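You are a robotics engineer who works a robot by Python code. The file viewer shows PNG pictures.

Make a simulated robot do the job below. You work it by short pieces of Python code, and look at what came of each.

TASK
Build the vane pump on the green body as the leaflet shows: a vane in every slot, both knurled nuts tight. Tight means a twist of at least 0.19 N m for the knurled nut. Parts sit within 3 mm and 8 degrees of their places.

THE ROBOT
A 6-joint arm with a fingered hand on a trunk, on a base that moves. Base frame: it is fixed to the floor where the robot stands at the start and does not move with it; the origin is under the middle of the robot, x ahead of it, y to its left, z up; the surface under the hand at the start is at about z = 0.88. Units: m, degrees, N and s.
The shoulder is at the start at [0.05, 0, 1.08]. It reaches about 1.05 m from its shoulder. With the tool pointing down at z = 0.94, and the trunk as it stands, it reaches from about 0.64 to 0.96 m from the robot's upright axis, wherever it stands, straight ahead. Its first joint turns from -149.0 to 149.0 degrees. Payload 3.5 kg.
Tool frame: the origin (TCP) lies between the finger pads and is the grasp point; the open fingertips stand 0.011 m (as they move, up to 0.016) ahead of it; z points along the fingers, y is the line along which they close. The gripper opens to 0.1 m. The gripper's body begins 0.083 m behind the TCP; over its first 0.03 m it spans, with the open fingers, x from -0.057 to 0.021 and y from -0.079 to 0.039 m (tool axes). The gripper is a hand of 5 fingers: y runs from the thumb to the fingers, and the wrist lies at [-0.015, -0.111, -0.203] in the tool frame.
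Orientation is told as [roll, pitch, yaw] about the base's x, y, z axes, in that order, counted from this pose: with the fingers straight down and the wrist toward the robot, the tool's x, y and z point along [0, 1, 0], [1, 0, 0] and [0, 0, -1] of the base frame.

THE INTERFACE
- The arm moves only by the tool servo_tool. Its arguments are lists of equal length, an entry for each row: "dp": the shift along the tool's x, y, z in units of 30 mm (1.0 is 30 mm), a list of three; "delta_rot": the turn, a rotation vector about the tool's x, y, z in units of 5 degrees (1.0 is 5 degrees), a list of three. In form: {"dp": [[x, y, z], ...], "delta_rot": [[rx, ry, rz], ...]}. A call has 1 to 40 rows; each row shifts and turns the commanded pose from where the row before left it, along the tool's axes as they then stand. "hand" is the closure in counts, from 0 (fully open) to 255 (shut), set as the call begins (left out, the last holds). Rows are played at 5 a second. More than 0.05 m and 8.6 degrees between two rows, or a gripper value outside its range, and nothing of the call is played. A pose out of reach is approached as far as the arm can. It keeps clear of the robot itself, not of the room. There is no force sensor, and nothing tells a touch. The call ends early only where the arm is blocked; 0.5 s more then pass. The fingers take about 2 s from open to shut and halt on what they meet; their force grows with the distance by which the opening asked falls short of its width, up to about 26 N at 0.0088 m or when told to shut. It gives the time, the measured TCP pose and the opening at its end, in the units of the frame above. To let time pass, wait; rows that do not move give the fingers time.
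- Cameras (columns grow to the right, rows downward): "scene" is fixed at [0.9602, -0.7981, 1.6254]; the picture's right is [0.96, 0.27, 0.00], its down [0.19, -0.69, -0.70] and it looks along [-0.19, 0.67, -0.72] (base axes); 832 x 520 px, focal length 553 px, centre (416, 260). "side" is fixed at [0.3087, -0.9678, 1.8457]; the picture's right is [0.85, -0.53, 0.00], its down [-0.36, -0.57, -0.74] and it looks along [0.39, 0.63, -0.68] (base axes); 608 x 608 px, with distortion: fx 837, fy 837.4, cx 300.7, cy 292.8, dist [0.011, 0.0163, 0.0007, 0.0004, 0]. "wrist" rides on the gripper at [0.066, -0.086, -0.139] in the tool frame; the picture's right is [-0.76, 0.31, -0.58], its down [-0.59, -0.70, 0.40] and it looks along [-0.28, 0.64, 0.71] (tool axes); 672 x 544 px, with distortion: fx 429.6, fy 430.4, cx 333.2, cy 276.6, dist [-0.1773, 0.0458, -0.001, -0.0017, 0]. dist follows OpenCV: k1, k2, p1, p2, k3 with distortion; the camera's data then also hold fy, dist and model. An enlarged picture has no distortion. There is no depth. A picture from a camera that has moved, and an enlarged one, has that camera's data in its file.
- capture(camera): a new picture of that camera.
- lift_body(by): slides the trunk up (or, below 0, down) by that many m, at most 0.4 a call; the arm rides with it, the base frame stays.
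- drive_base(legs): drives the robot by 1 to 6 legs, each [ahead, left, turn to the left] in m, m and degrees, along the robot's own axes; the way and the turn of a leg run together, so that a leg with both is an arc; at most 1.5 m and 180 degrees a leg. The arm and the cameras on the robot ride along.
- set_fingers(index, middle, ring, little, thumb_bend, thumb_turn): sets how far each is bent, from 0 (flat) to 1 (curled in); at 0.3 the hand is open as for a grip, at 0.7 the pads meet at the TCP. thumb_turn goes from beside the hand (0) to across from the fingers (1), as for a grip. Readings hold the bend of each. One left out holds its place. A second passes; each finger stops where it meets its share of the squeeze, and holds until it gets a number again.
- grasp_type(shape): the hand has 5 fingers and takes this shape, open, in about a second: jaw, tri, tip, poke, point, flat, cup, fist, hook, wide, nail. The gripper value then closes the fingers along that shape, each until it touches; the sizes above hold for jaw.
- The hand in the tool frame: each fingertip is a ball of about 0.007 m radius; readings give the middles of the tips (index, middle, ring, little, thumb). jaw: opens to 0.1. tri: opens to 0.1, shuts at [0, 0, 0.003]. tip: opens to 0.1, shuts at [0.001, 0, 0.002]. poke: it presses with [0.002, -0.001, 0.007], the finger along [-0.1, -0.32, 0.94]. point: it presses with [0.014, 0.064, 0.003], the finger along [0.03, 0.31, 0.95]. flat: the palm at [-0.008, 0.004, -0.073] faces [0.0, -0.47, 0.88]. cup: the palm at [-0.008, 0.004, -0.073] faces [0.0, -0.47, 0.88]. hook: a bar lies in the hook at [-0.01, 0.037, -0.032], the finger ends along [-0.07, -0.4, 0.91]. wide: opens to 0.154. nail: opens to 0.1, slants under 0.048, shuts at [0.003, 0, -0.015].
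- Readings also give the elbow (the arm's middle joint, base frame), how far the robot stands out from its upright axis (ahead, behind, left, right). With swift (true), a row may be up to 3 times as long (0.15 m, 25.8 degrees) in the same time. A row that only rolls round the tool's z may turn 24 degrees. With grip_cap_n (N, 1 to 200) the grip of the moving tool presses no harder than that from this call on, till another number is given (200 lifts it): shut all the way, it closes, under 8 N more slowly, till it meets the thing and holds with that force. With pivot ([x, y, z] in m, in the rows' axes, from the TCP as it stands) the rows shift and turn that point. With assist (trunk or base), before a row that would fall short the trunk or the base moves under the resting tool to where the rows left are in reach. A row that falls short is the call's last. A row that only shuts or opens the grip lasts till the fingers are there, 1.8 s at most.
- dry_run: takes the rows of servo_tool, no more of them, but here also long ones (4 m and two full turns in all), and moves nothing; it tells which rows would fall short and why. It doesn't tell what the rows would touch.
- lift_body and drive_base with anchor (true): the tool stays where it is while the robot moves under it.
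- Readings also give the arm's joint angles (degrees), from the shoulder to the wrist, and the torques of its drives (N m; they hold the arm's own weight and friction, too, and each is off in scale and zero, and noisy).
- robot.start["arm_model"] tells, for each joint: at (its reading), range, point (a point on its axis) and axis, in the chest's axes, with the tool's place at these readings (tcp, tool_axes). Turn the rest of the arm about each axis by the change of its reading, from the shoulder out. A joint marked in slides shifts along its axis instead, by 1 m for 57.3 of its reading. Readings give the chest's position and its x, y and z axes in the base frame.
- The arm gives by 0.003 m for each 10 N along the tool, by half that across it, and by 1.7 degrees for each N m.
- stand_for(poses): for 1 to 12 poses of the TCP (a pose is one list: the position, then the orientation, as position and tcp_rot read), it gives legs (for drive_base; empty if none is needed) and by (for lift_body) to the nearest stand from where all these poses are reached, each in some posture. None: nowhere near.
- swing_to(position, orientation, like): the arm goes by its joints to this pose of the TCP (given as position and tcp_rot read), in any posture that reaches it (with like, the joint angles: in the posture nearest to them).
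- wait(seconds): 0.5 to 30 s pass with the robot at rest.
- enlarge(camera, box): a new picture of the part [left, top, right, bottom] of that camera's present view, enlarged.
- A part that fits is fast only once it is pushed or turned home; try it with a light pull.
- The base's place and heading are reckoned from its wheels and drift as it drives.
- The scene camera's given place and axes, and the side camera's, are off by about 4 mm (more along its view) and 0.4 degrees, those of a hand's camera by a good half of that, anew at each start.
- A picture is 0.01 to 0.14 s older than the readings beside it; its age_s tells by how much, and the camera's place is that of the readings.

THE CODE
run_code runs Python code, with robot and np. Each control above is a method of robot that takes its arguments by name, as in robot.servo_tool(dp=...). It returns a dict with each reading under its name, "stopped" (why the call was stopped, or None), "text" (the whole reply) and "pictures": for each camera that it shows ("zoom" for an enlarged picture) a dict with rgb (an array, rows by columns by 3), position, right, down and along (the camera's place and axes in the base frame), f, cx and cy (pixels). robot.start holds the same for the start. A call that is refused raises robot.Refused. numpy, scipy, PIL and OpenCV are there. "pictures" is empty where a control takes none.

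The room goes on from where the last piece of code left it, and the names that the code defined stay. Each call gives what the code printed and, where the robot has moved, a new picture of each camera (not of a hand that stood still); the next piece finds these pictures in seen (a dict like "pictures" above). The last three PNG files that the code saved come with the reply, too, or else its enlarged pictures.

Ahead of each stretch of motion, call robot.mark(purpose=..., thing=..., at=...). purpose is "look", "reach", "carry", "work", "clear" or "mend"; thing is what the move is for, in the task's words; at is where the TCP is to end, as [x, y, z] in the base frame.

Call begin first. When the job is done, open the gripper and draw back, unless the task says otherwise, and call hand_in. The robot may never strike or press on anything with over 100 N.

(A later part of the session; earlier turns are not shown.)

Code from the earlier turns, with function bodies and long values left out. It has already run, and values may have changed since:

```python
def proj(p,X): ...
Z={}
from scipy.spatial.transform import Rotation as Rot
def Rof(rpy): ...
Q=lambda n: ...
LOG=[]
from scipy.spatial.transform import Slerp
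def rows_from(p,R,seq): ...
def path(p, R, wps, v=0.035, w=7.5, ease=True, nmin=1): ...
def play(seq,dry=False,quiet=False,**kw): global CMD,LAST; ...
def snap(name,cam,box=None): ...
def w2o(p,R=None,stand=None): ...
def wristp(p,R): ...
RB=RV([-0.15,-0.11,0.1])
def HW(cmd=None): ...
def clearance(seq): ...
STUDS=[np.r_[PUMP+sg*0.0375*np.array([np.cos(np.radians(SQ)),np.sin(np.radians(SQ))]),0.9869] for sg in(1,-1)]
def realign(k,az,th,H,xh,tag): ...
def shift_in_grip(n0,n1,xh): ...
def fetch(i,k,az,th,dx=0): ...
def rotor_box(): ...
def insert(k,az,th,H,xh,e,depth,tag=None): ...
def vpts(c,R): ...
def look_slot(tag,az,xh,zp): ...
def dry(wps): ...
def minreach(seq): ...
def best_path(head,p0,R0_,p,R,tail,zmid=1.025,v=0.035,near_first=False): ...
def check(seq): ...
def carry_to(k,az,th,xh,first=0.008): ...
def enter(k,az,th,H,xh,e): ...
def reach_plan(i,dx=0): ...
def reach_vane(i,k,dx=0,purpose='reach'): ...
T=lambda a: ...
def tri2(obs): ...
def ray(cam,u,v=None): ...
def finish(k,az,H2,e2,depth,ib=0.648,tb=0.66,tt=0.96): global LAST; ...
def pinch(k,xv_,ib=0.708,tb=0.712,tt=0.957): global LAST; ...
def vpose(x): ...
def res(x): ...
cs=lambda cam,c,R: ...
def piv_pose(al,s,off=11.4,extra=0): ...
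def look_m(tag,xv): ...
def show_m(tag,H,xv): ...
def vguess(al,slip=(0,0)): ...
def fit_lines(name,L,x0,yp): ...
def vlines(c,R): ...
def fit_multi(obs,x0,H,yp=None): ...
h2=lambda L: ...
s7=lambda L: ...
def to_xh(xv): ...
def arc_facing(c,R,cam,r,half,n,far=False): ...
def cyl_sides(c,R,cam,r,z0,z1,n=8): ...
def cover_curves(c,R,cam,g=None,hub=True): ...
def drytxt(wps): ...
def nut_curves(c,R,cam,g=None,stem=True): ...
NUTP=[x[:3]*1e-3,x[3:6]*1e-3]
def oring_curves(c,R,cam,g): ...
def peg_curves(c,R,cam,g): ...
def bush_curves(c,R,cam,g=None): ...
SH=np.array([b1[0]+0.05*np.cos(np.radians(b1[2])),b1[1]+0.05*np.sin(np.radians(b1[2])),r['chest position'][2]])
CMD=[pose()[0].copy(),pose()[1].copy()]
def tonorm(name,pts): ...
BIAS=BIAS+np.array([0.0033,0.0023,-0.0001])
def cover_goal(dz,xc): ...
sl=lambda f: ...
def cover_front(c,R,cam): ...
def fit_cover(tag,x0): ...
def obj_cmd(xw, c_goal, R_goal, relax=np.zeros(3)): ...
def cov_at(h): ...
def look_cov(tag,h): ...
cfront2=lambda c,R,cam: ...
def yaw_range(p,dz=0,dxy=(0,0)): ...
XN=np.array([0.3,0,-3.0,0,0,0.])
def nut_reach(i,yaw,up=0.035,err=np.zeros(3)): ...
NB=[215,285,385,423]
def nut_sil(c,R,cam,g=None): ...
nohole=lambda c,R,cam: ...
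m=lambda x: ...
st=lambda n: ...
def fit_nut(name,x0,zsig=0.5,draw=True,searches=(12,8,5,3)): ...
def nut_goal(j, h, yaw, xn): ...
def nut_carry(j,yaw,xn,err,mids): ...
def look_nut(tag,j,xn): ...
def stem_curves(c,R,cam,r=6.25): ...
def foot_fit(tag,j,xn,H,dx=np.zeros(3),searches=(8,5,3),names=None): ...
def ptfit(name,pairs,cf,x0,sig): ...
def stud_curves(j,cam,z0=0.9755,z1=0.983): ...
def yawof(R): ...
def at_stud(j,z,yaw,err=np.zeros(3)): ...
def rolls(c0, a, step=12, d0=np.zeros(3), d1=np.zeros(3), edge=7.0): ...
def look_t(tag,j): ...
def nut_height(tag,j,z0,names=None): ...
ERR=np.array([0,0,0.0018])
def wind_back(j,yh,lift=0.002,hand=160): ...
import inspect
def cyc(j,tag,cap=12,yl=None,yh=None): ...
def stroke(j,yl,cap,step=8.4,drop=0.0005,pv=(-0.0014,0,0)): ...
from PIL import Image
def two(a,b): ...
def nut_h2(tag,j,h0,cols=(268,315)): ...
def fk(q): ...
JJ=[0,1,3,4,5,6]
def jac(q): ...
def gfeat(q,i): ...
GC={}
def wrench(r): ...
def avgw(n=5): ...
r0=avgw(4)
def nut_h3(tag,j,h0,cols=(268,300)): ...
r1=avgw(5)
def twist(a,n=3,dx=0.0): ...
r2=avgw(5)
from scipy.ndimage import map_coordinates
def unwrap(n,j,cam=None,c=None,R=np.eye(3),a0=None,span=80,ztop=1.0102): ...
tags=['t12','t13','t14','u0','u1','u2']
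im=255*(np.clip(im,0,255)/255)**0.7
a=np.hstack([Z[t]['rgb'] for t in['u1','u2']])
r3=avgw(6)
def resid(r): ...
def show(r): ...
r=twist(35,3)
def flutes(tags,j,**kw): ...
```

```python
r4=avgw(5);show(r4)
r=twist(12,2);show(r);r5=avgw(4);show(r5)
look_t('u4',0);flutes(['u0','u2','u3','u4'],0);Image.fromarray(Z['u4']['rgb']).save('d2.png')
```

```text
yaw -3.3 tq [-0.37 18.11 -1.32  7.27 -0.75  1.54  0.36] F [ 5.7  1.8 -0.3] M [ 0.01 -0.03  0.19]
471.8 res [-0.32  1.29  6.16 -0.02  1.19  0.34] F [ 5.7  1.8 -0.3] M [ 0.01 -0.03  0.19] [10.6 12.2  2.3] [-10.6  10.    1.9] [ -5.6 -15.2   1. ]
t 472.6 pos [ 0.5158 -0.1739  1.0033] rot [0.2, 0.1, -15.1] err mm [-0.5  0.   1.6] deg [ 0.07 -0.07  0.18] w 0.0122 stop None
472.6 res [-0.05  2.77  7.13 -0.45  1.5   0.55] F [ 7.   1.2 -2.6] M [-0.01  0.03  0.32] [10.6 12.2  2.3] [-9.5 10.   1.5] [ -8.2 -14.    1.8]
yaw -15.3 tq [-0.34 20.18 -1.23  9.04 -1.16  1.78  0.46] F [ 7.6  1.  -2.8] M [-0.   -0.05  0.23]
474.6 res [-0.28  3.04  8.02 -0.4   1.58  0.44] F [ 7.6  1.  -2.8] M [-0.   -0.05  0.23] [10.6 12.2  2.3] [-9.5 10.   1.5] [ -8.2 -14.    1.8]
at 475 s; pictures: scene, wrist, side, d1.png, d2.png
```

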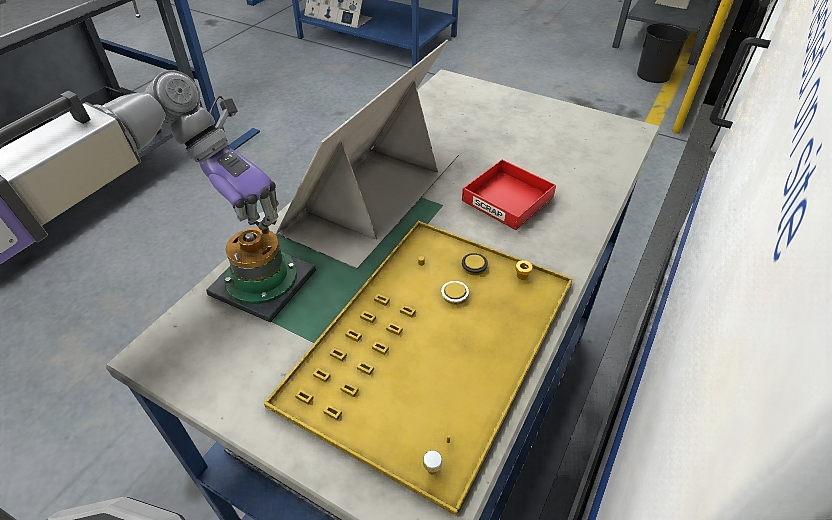

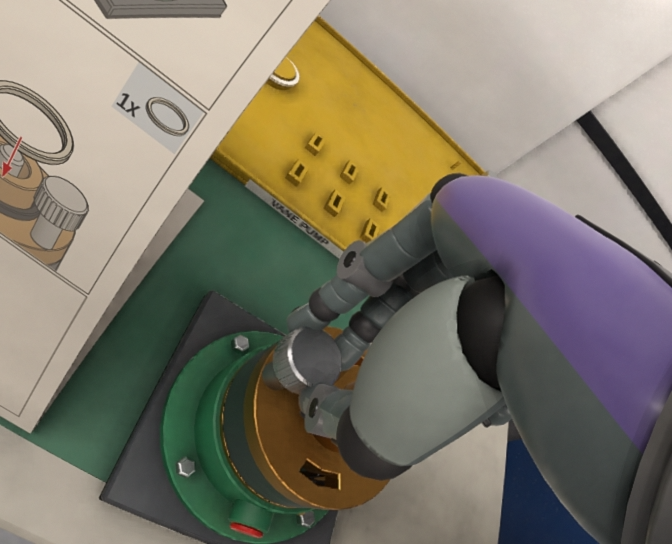

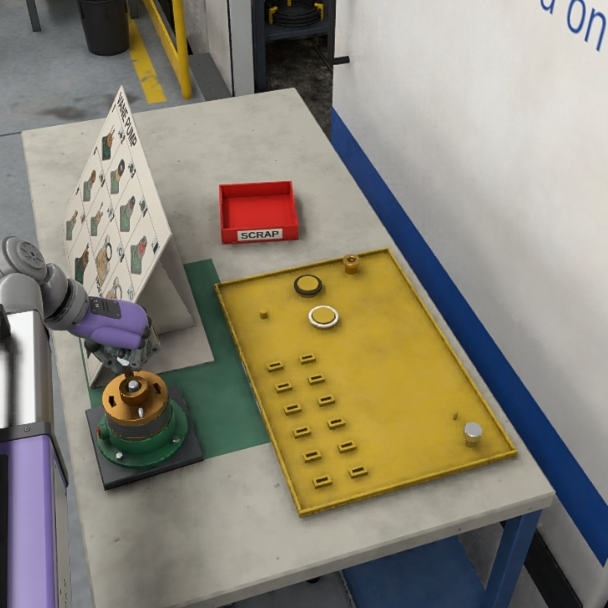

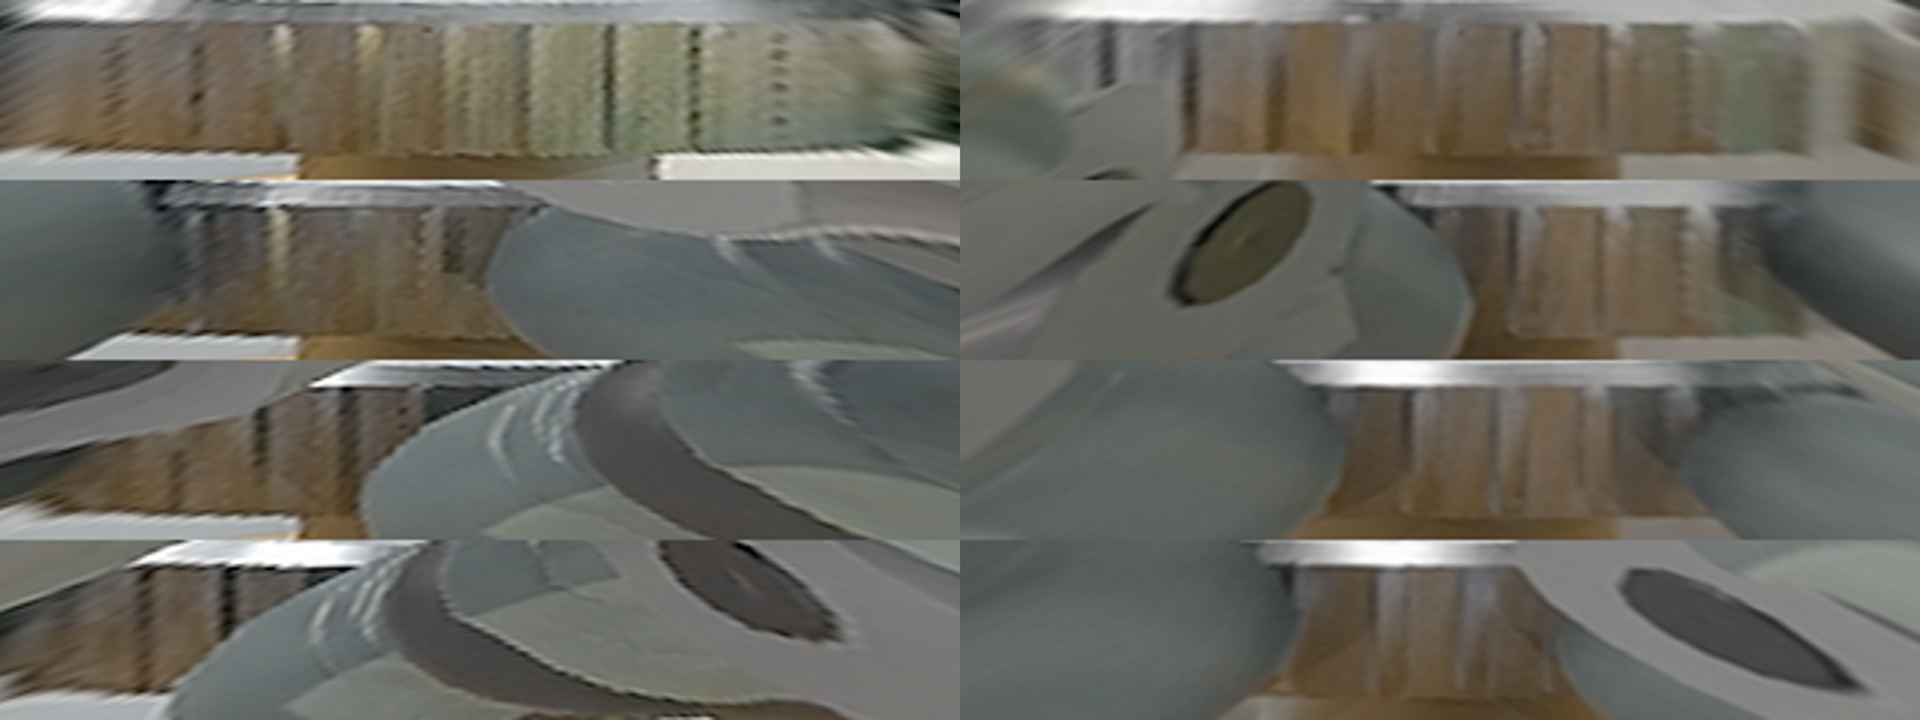

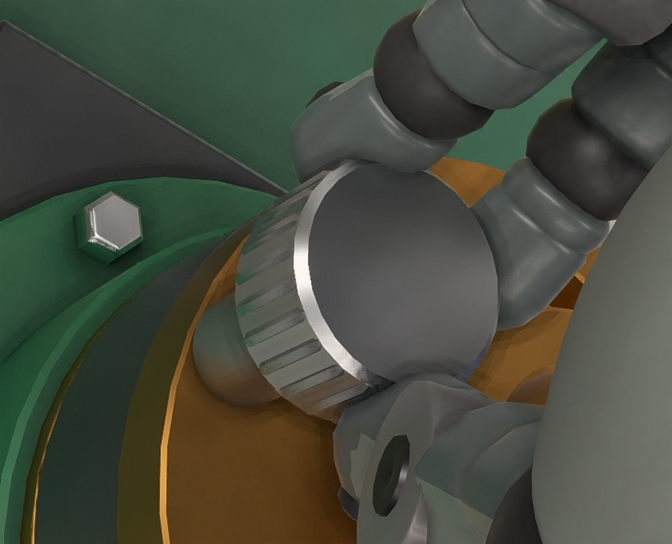

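```python
r=twist(15,2);show(r);r6=avgw(4);show(r6)
look_t('u5',0);flutes(['u2','u3','u4','u5'],0);Image.fromarray(Z['u5']['rgb']).save('d2.png')
```

```text
t 475.5 pos [ 0.5138 -0.1765  1.0036] rot [0.1, -0.1, -30.2] err mm [-2.5 -2.6  1.9] deg [-0.11 -0.25  0.08] w 0.0118 stop None
475.5 res [-0.42  3.36 13.5  -0.56  2.85  0.51] F [13.2 -1.  -2.2] M [-0.03 -0.06  0.14] [10.6 12.2  2.3] [-9.9  7.5  0.3] [ -8.4 -12.7   0.1]
yaw -30.2 tq [-0.35 21.59 -1.08 14.54 -1.29  3.12  0.63] F [13.6 -1.1 -2.6] M [0.01 0.03 0.14]
477.5 res [-0.3   4.04 13.61 -0.54  3.09  0.61] F [13.6 -1.1 -2.6] M [0.01 0.03 0.14] [10.6 12.2  2.3] [-10.7   8.1   2.5] [ -9.1 -13.5   1.3]
at 478 s; pictures: scene, wrist, side, d1.png, d2.png
```

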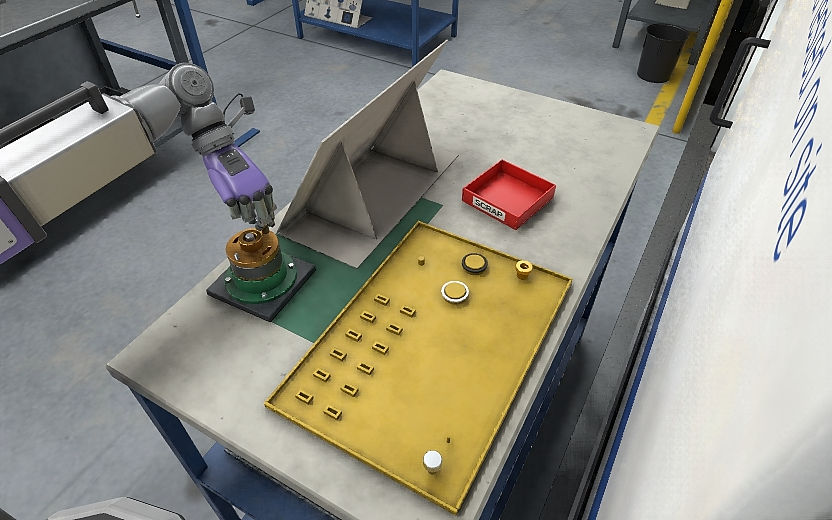

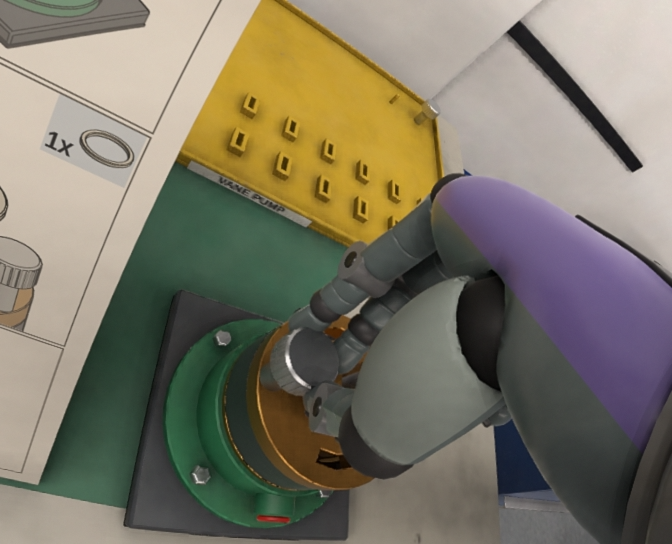

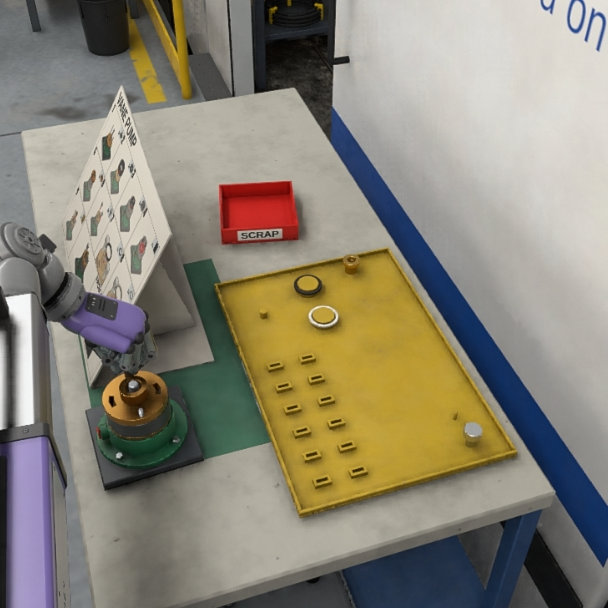

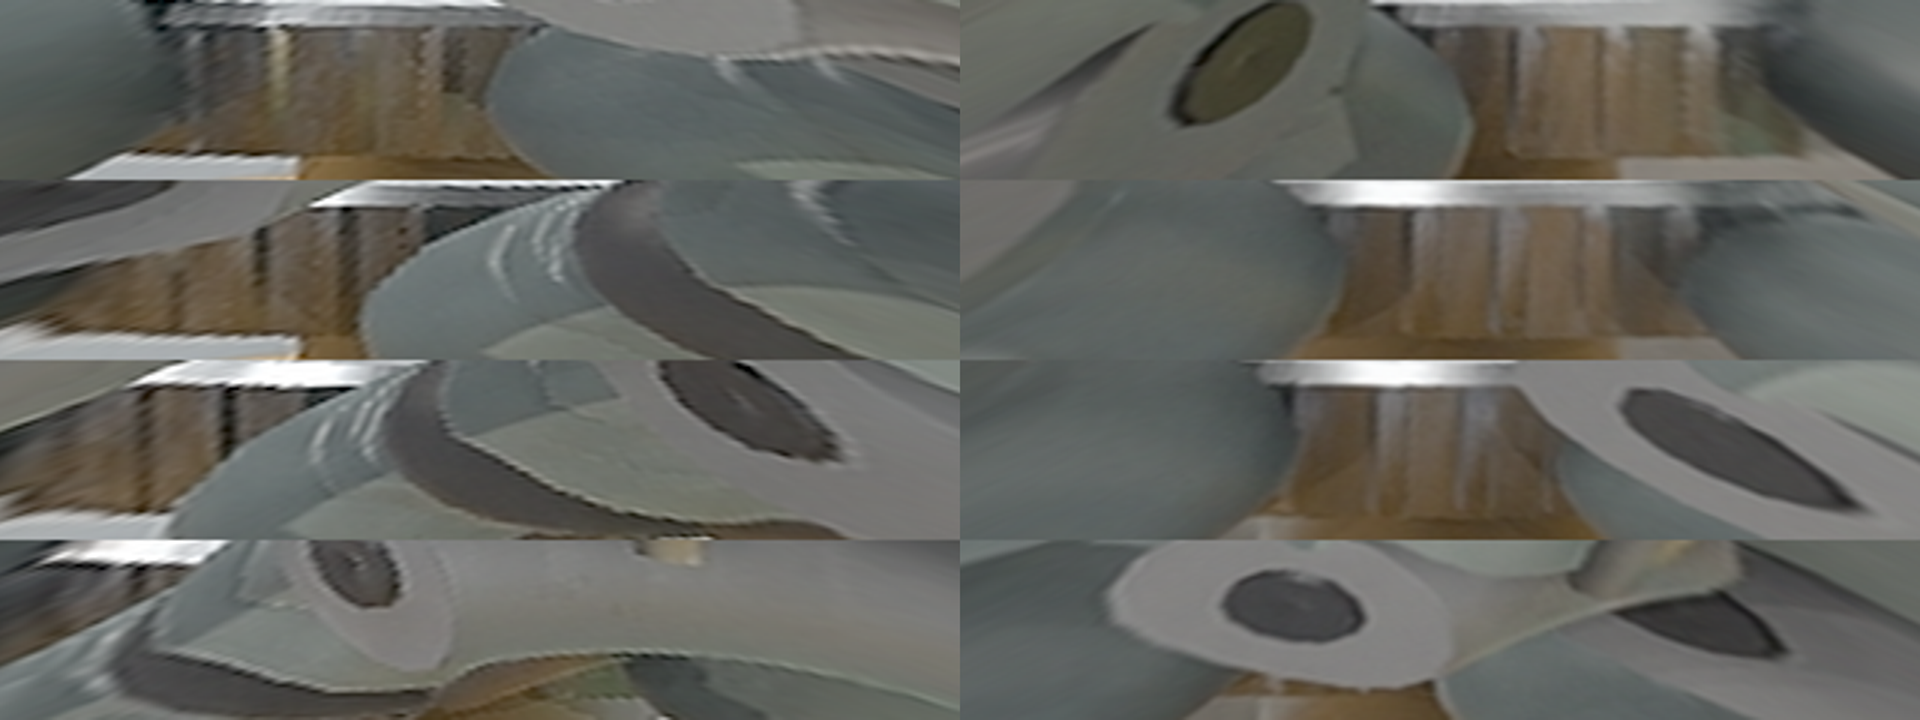

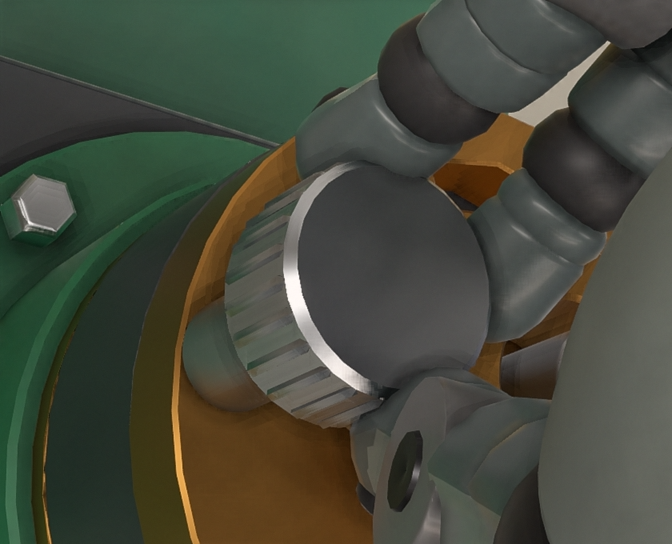

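```python
r=twist(8,2,dx=-0.004);show(r);r7=avgw(4);show(r7)
look_t('u6',0);flutes(['u3','u4','u5','u6'],0);Image.fromarray(np.hstack([Z['u5']['rgb'],Z['u6']['rgb']])).save('d2.png')
```

```text
t 478.3 pos [ 0.5135 -0.1775  1.0043] rot [-0.1, 0.0, -38.0] err mm [-0.8 -0.1  2.6] deg [-0.23 -0.05  0.28] w 0.0111 stop None
478.3 res [ 1.25  4.5   8.78 -1.    1.84  0.43] F [ 9.  -0.  -4.7] M [ 0.02 -0.02  0.13] [11.5 12.2  2.7] [-9.8  5.1  0.1] [ -7.8 -11.9  -0.2]
yaw -38.7 tq [-2.92 21.01 -0.95 14.96 -0.26  3.04  0.32] F [12.3 -6.9 -1.4] M [ 0.02 -0.02 -0.03]
480.3 res [-2.87  3.27 13.99  0.45  3.1   0.3 ] F [12.3 -6.9 -1.4] M [ 0.02 -0.02 -0.03] [10.1  9.6  2.5] [-9.5  2.   1.7] [-8.9 -5.9  0.5]
at 480 s; pictures: scene, wrist, side, d1.png, d2.png
```

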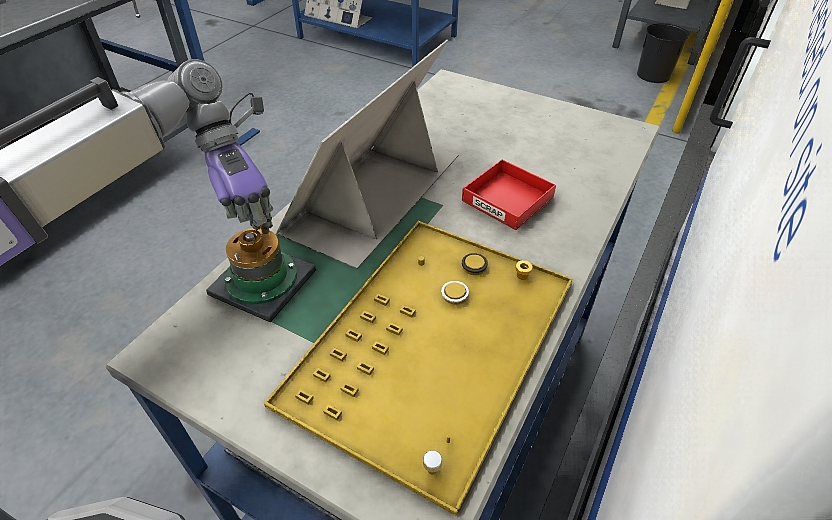

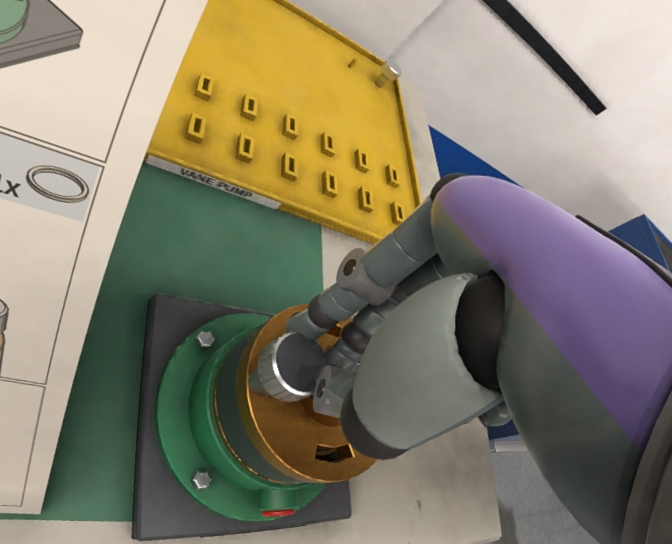

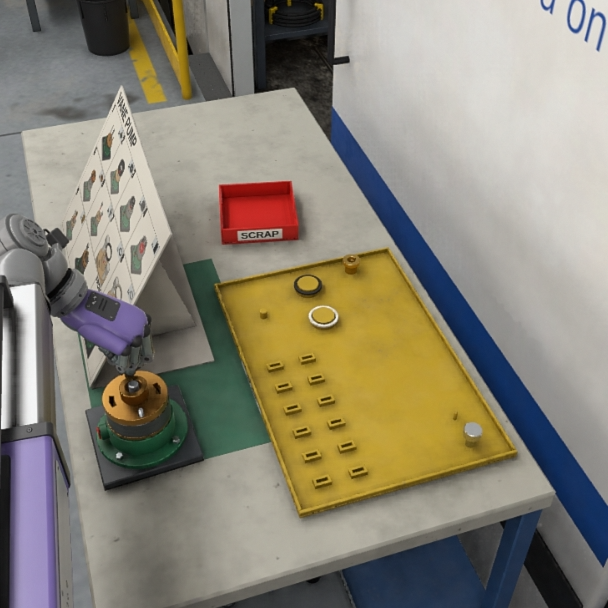

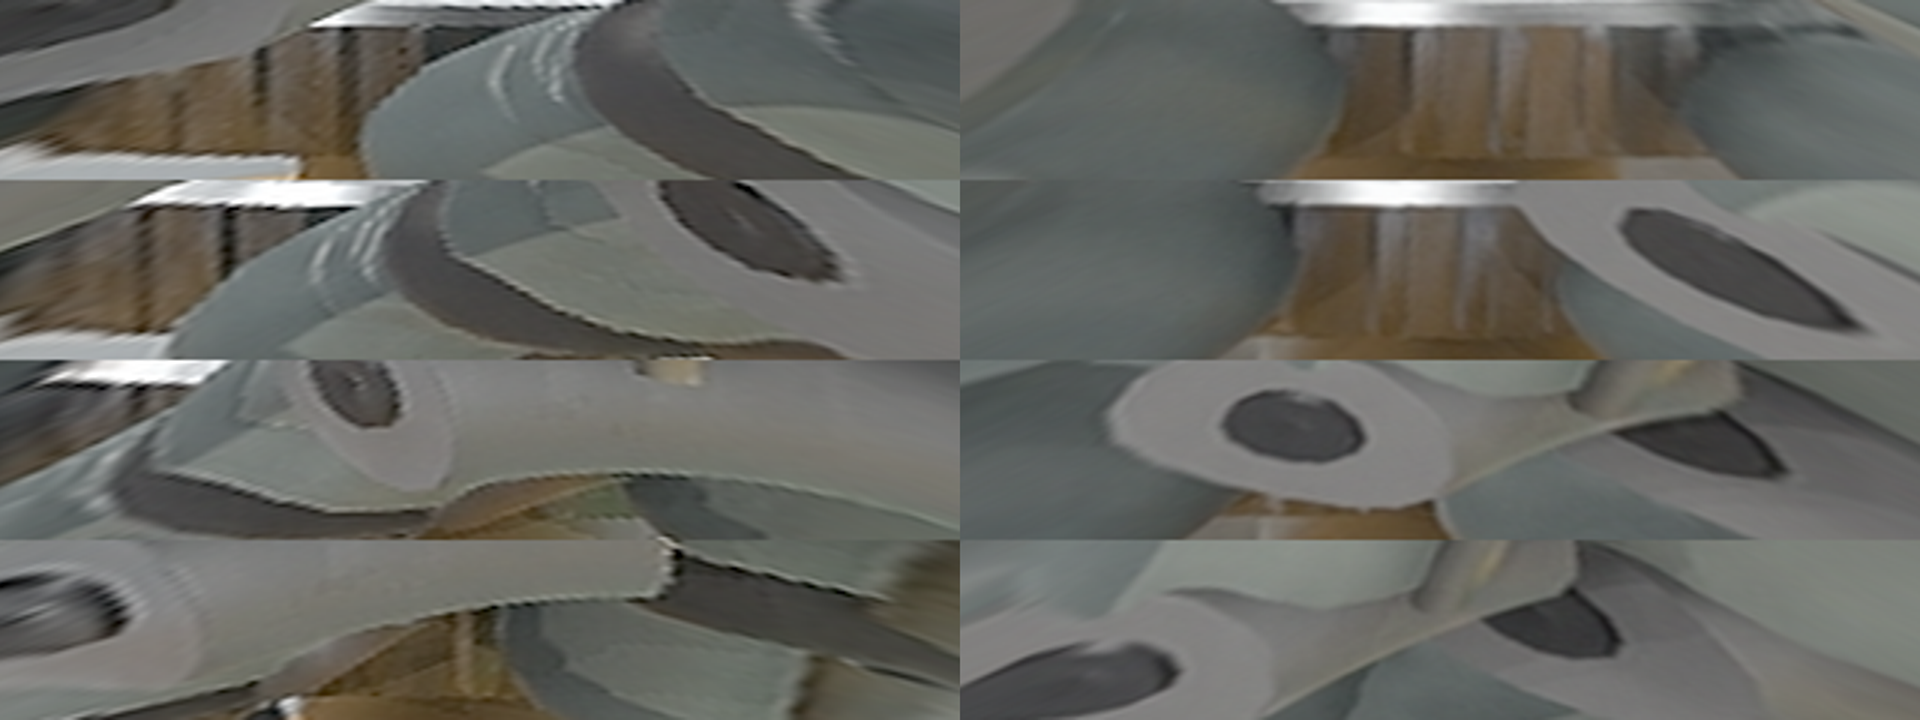

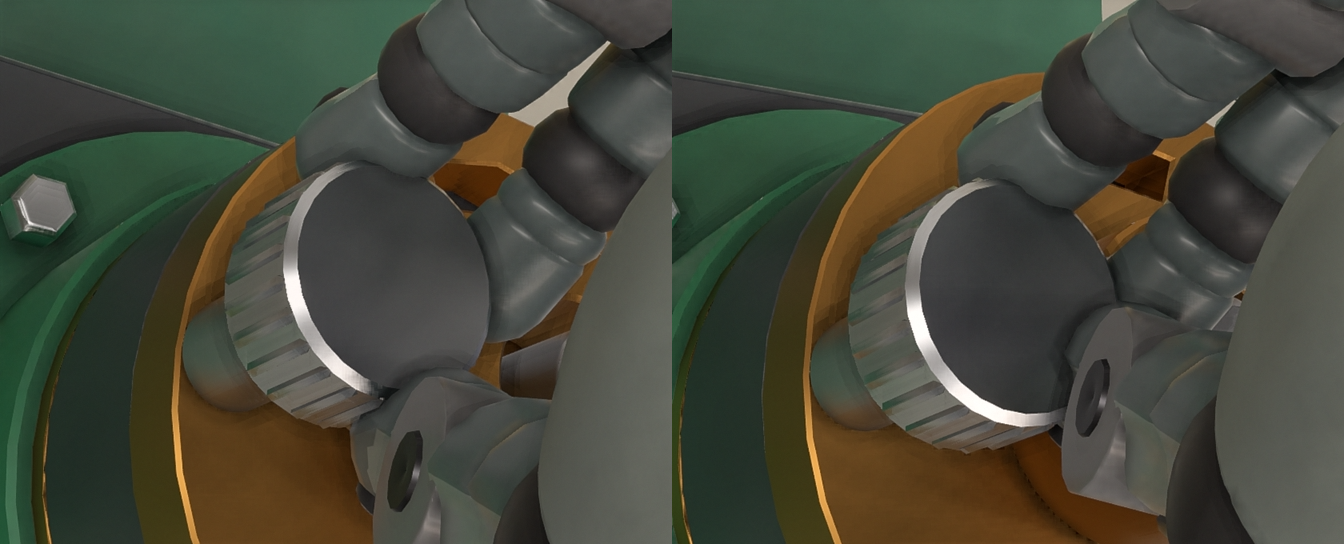

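```python
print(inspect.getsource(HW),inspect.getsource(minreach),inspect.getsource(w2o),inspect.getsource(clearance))
R22=Rof([0,0,22]);pn=NUTP[1]-R22@XN[:3]*1e-3
p0,R0_=HW();print(p0,pn,CMD[0],SH)
sl=lambda f:Slerp([0,1],Rot.from_matrix([R0_,R22]))([f]).as_matrix()[0]
c0=CMD[0]+CMD[1]@[-0.002,0,0]
pre=[(c0,CMD[1]),(c0,CMD[1]),(c0,CMD[1]),(c0+[0,0,0.006],CMD[1]),(c0+[0,0,0.018],CMD[1])]
wps=[(p0+[0.004,-0.004,0.036],R0_),(p0+[0.05,-0.04,0.05],sl(.15)),((p0+pn)/2*[1,1,0]+[0,0,1.052],sl(.6)),(pn+[0,0,0.085+0.022],R22)]
o=[(w2o(a,b)[0]-BIAS,RB.T@w2o(a,b)[1]) for a,b in wps]
seq=pre+path(*pre[-1],o,v=0.04);check(seq);print(len(seq),clearance(seq),minreach(seq))
```

```text
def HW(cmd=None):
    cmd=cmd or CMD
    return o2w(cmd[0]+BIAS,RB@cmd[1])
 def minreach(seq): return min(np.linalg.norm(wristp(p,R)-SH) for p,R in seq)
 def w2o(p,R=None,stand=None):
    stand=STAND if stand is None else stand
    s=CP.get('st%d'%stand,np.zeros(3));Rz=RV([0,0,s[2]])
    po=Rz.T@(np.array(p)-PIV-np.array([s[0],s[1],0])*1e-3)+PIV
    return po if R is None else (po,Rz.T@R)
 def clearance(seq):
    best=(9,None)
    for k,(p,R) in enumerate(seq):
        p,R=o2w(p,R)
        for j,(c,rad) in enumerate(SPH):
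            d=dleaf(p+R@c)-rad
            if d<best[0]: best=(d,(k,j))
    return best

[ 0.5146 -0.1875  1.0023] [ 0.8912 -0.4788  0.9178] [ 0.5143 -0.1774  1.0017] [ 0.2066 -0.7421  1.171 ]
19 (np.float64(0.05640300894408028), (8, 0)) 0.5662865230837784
at 480 s; pictures: scene, wrist, side
```

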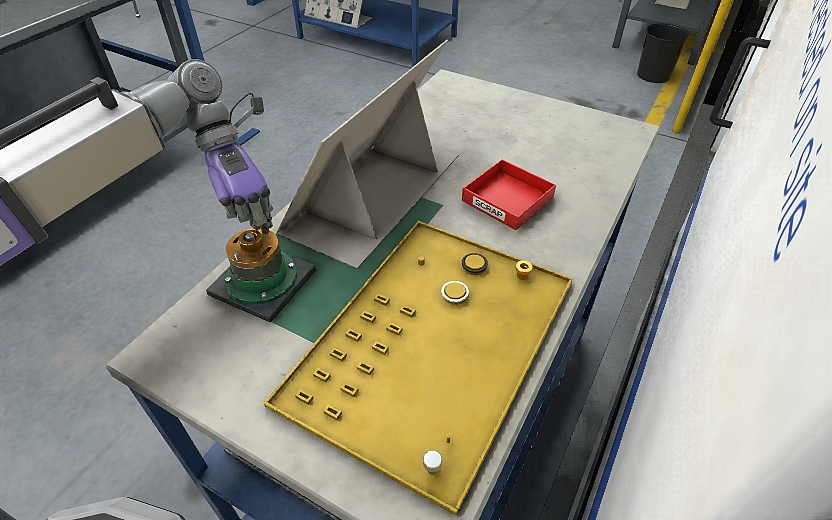

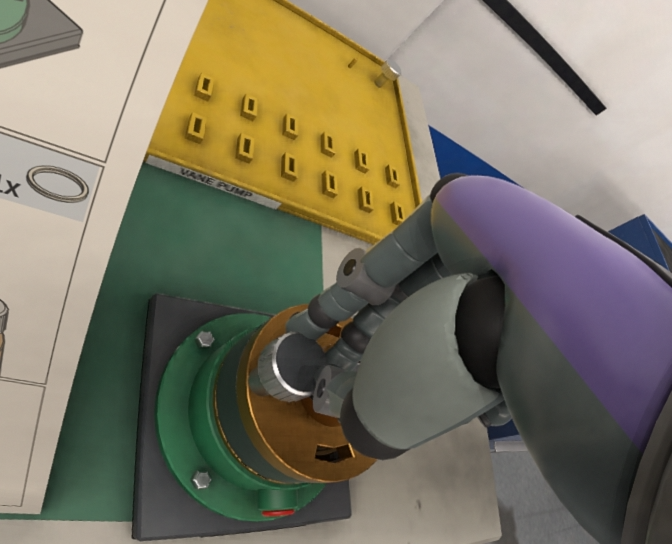

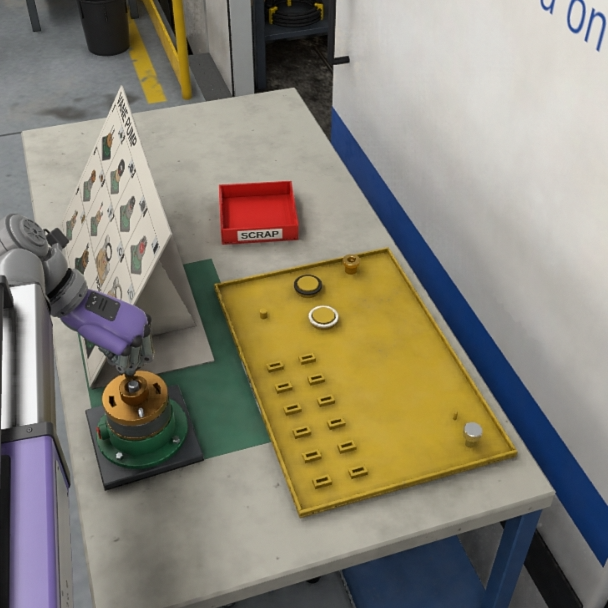

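```python
for dz in(0.07,0.085,0.1):
    print(dz,[(y,round(float(np.linalg.norm(wristp(*at_stud(1,1.006,y,ERR))-SH+[0,0,dz])),3)) for y in(-50,0,22,45,60,90,120)])
robot.mark(purpose='clear',thing='knurled nut',at=[0.518,-0.19,1.04])
r=play(seq[:5],hand=145)
robot.mark(purpose='reach',thing='second knurled nut',at=[float(v) for v in pn])
r=play(seq[5:]);ch0=np.array(r['chest position'])
r=robot.lift_body(by=-0.085);LAST=r;dz=np.array(r['chest position'])-ch0;print(r['text'],dz)
look_t('v0',0);flutes(['u0','u3','u4','v0'],0);snap('n2a','wrist',[130,200,430,443])
```

```text
0.07 [(-50, 0.617), (0, 0.524), (22, 0.492), (45, 0.475), (60, 0.475), (90, 0.502), (120, 0.552)]
0.085 [(-50, 0.619), (0, 0.527), (22, 0.495), (45, 0.479), (60, 0.479), (90, 0.505), (120, 0.555)]
0.1 [(-50, 0.622), (0, 0.531), (22, 0.499), (45, 0.483), (60, 0.483), (90, 0.509), (120, 0.559)]
t 481.7 pos [ 0.5126 -0.1771  1.0234] rot [-0.2, 0.2, -38.4] err mm [-0.4  1.9  3.7] deg [-0.18  0.17 -0.12] w 0.0444 stop None
t 485.5 pos [ 0.8888 -0.4704  1.0256] rot [0.1, 0.0, 21.4] err mm [-1.2 -0.6  1.4] deg [-0.06 -0.07 -0.32] w 0.0442 stop None
time_s: 487.2
position: [0.8882, -0.4699, 0.9406]
tcp_rot: [0.1, 0.0, 21.4]
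grip_width: 0.0442
shape: tri
bend: [0.53, 0.53, 0.94, 0.96, 0.52, 1.0]
fingertips: [[0.0089, 0.0287, 0.0044], [-0.0097, 0.028, 0.0039], [-0.0233, -0.0157, -0.0415], [-0.0338, -0.0158, -0.0491], [-0.0001, -0.0305, 0.0024]]
joint angles: [-21.5, 95.2, 0.0, 8.2, 0.8, -58.0, -1.1]
joint torques: [-0.28, 17.97, -1.29, 2.01, 0.13, 0.96, -0.07]
elbow: [0.6945, -0.5605, 1.1364]
trunk travel left (down, up): [-0.581, 0.129]
robot x, y, heading: [0.1566, -0.7414, -0.8]
stands out: [0.788, 0.334, 0.326, 0.31]
chest position: [0.1589, -0.7405, 1.0885]
chest axes: [[0.9998, -0.0179, -0.0008], [0.0179, 0.9998, -0.0012], [0.0008, 0.0012, 1.0]] [ 0.      0.0004 -0.0811]
at 487 s; pictures: scene, wrist, side, d1.png
```

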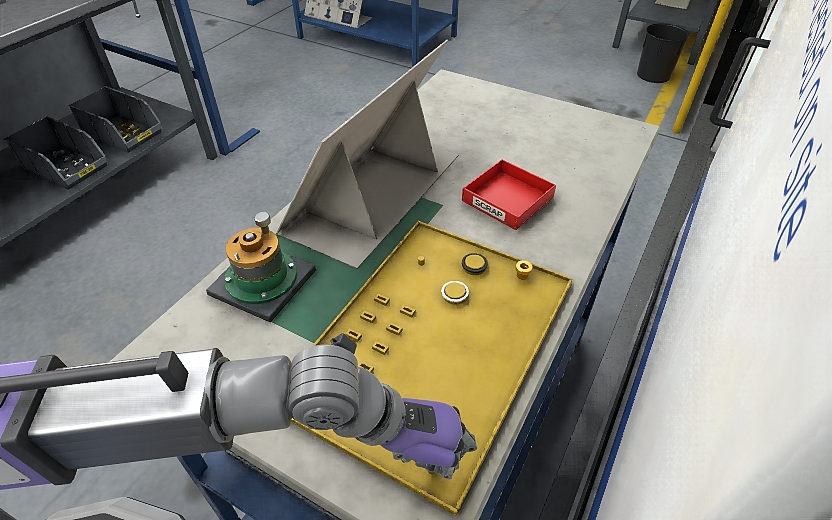

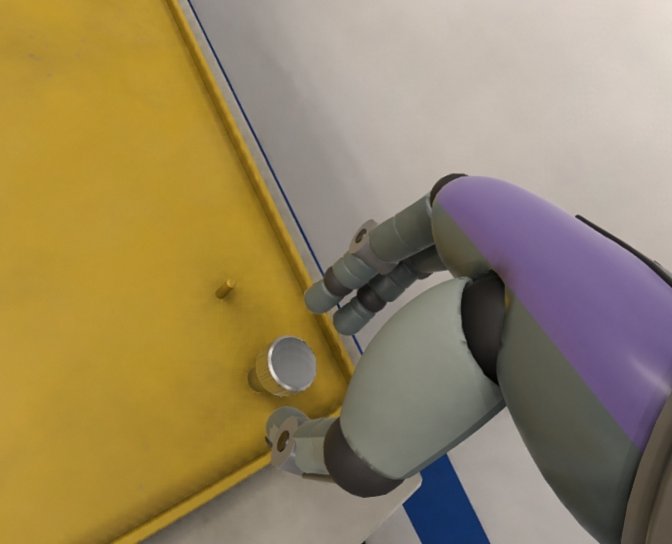

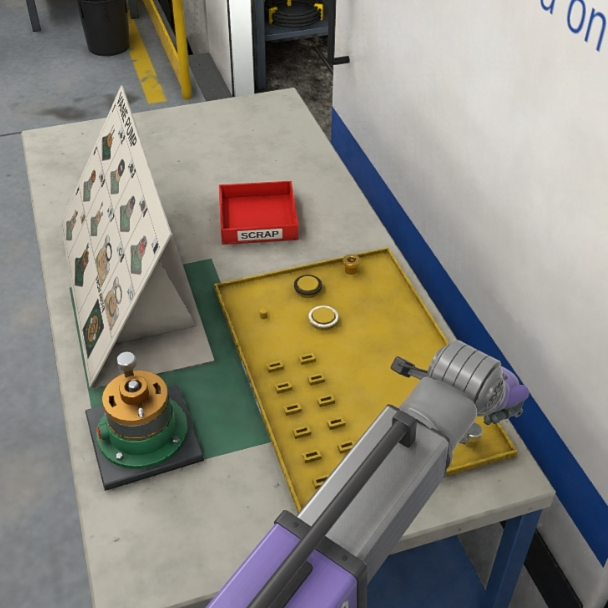

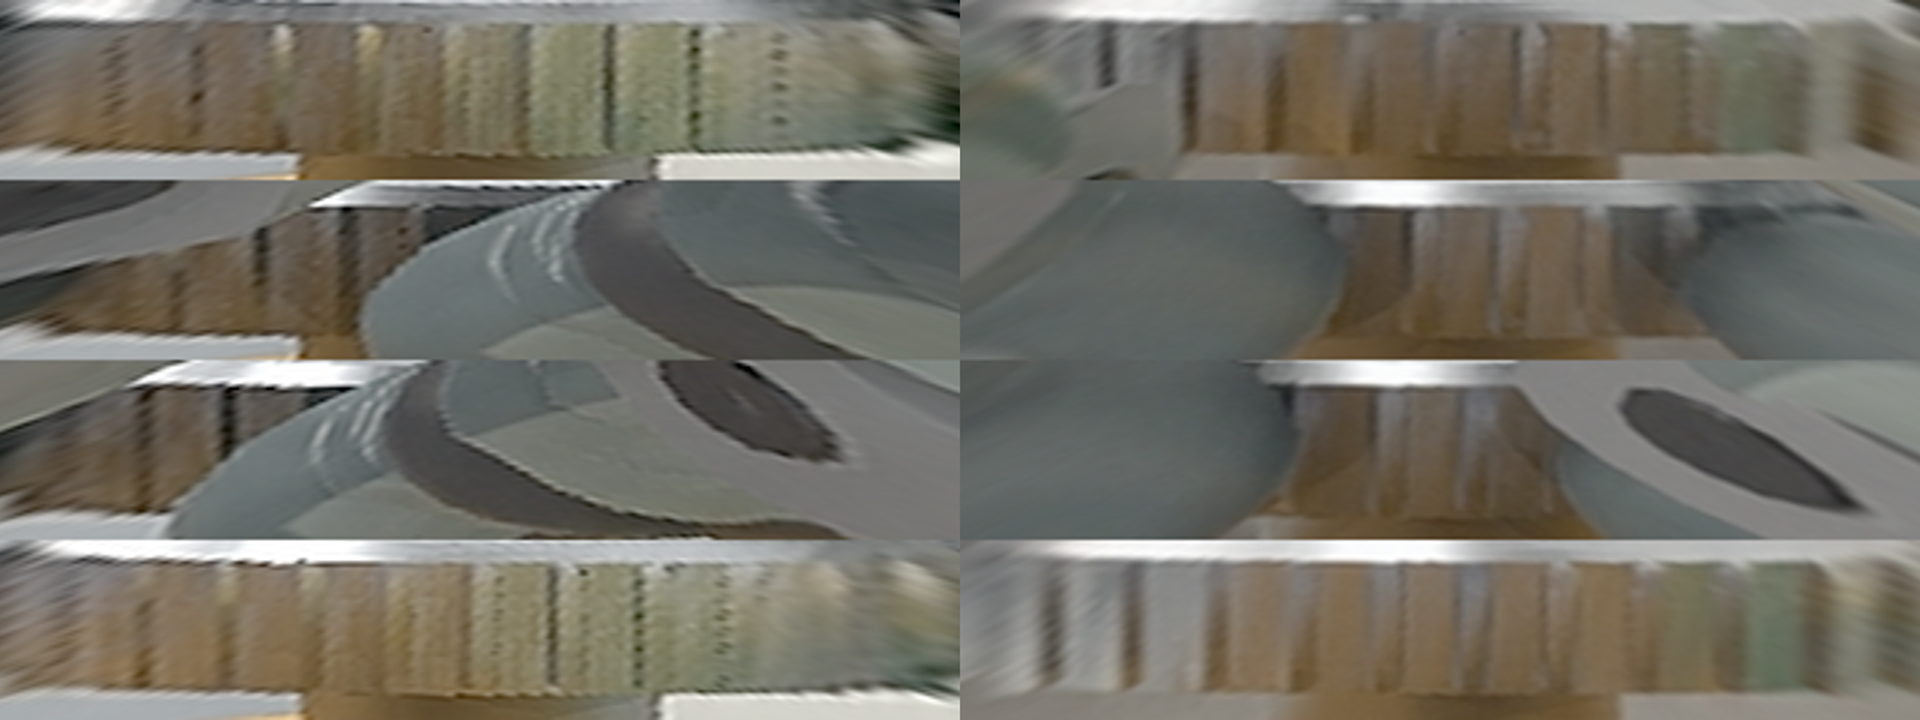

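```python
CMD=[CMD[0]+[0,0,-0.085],CMD[1]];SH=SH+[0,0,-0.085]
xn=fit_nut('n2a',np.array([-0.5,1,20,0,0,0]),zsig=1.5,searches=(20,12,8,5,3))
print('reach now',np.linalg.norm(wristp(*CMD)-SH),'slide',LAST['joint angles'][3]/57.3)
def dryseq(seq):
    dp,dr=rows_from(CMD[0],CMD[1],seq);return robot.dry_run(dp=dp,delta_rot=dr)['text']
print(dryseq([at_stud(1,1.05,22,ERR),at_stud(1,1.006,22,ERR)]+[at_stud(1,1.006,y,ERR) for y in list(range(30,140,10))+list(range(120,-60,-10))]))
```

```text
fit [-0.11  3.61 20.81  0.89  0.29] n 189 of 190 medabs 0.21 sd [0.1  0.14 0.28 0.14 0.15]
reach now 0.6275901547404963 slide 0.1431064572425829
would fall short: row 5, 6, 13, 14, 20, 21, 22, 31 (row 5: joint 3 at its end (1 is at the shoulder); short by 0.004 m and 4.0 degrees; the last pose is in reach with the trunk moved by 0.05 m; with assist the robot looks for a place from which the rows are in reach)
fingertips at the last pose, as now bent (base frame): [[0.522, -0.263, 1.002], [0.509, -0.273, 1.002], [0.47, -0.249, 1.047], [0.462, -0.255, 1.055], [0.479, -0.223, 1.003]]
at 487 s; pictures: scene, wrist, side, ov.png
```

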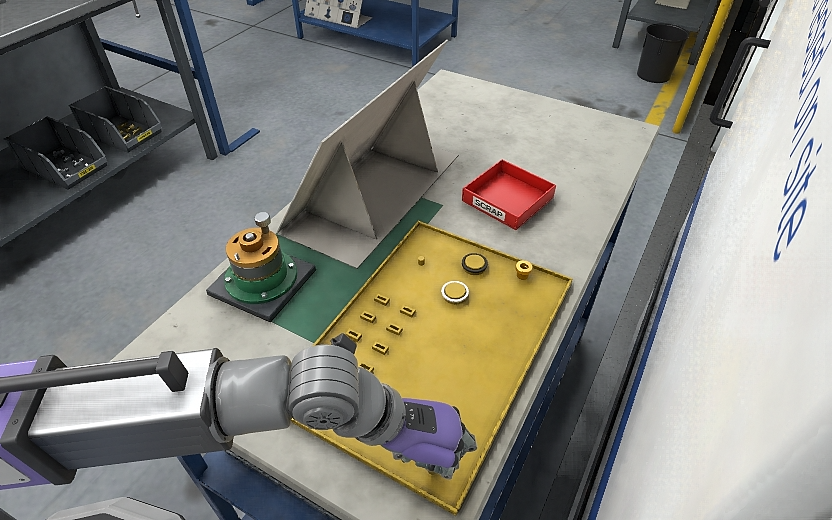

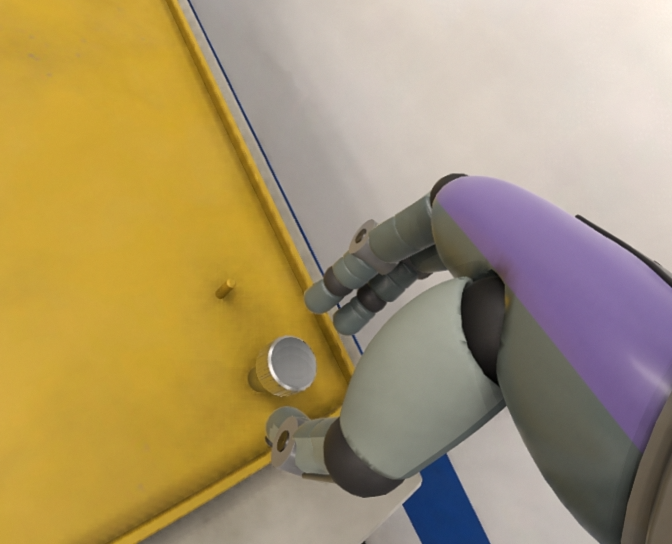

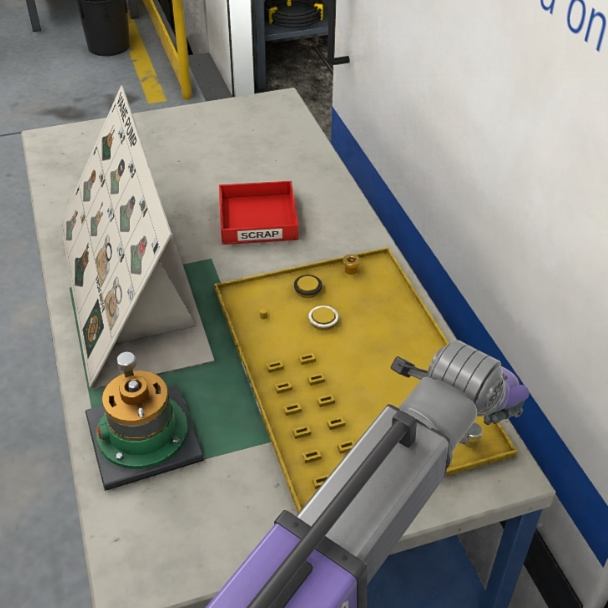

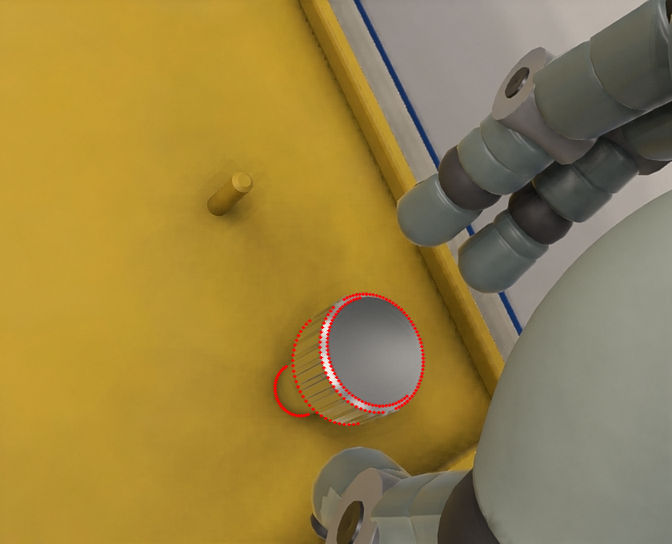

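```python
def j6of(c,sh):
    d=wristp(*c)-sh;L=np.linalg.norm(d);return np.degrees(np.arccos(d/L@(c[1]@[0,0.602,0.799]))),L
print(j6of(CMD,SH),LAST['joint angles'])
for dz in(0,0.02,0.03,0.04,0.05):
    ys=np.arange(-70,150,2);v=np.array([j6of(at_stud(1,1.006,y,ERR),SH-[0,0,dz]) for y in ys]);ok=ys[v[:,0]<111];v0=np.array([j6of(at_stud(0,1.006,y,ERR),SH-[0,0,dz]) for y in ys]);ok0=ys[v0[:,0]<111]
    print(dz,'min reach %.4f'%v[:,1].min(),ok.min(),ok.max(),'far',ok0.min(),ok0.max())
print([ (y,np.round(j6of(at_stud(1,1.006,y,ERR),SH),4)) for y in(-50,-40,30,40,50,60,70,110,120,130)])
```

```text
(np.float64(58.198389903688046), np.float64(0.6275901547404963)) [-21.5, 95.2, 0.0, 8.2, 0.8, -58.0, -1.1]
0 min reach 0.4776 -38 148 far -38 148
0.02 min reach 0.4831 -36 148 far -36 148
0.03 min reach 0.4861 -34 148 far -36 148
0.04 min reach 0.4893 -32 148 far -34 148
0.05 min reach 0.4926 -32 148 far -32 148
[(-50, array([116.8024,   0.6194])), (-40, array([111.5692,   0.6011])), (30, array([73.5909,  0.4874])), (40, array([70.188 ,  0.4806])), (50, array([68.0974,  0.4777])), (60, array([67.5148,  0.4789])), (70, array([68.4774,  0.4842])), (110, array([83.7612,  0.5372])), (120, array([89.0882,  0.5555])), (130, array([94.5836,  0.5744]))]
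at 487 s; pictures: none, as the robot has not moved
```

```python
r=robot.lift_body(by=-0.024);LAST=r;CMD=[CMD[0]+[0,0,-0.024],CMD[1]];SH=SH+[0,0,-0.024];print(r['position'],CMD[0],r['chest position'])
snap('n2b','wrist',NB);xn=fit_nut('n2b',xn-[0,0,24,0,0,0],zsig=1.0)
print(dryseq([at_stud(1,1.05,22,ERR),at_stud(1,1.006,22,ERR)]+[at_stud(1,1.006,y,ERR) for y in list(range(30,130,10))+list(range(110,-50,-10))]))
```

```text
[0.8884, -0.4696, 0.9174] [ 0.89   -0.4698  0.9152] [0.1593, -0.7416, 1.0638]
fit [-0.22  3.3  -3.69  0.57 -0.13] n 189 of 190 medabs 0.27 sd [0.05 0.07 0.11 0.06 0.07]
every row is in reach
fingertips at the last pose, as now bent (base frame): [[0.524, -0.258, 1.002], [0.513, -0.271, 1.002], [0.471, -0.254, 1.047], [0.465, -0.261, 1.055], [0.475, -0.227, 1.003]]
at 488 s; pictures: scene, wrist, side, ov.png
```

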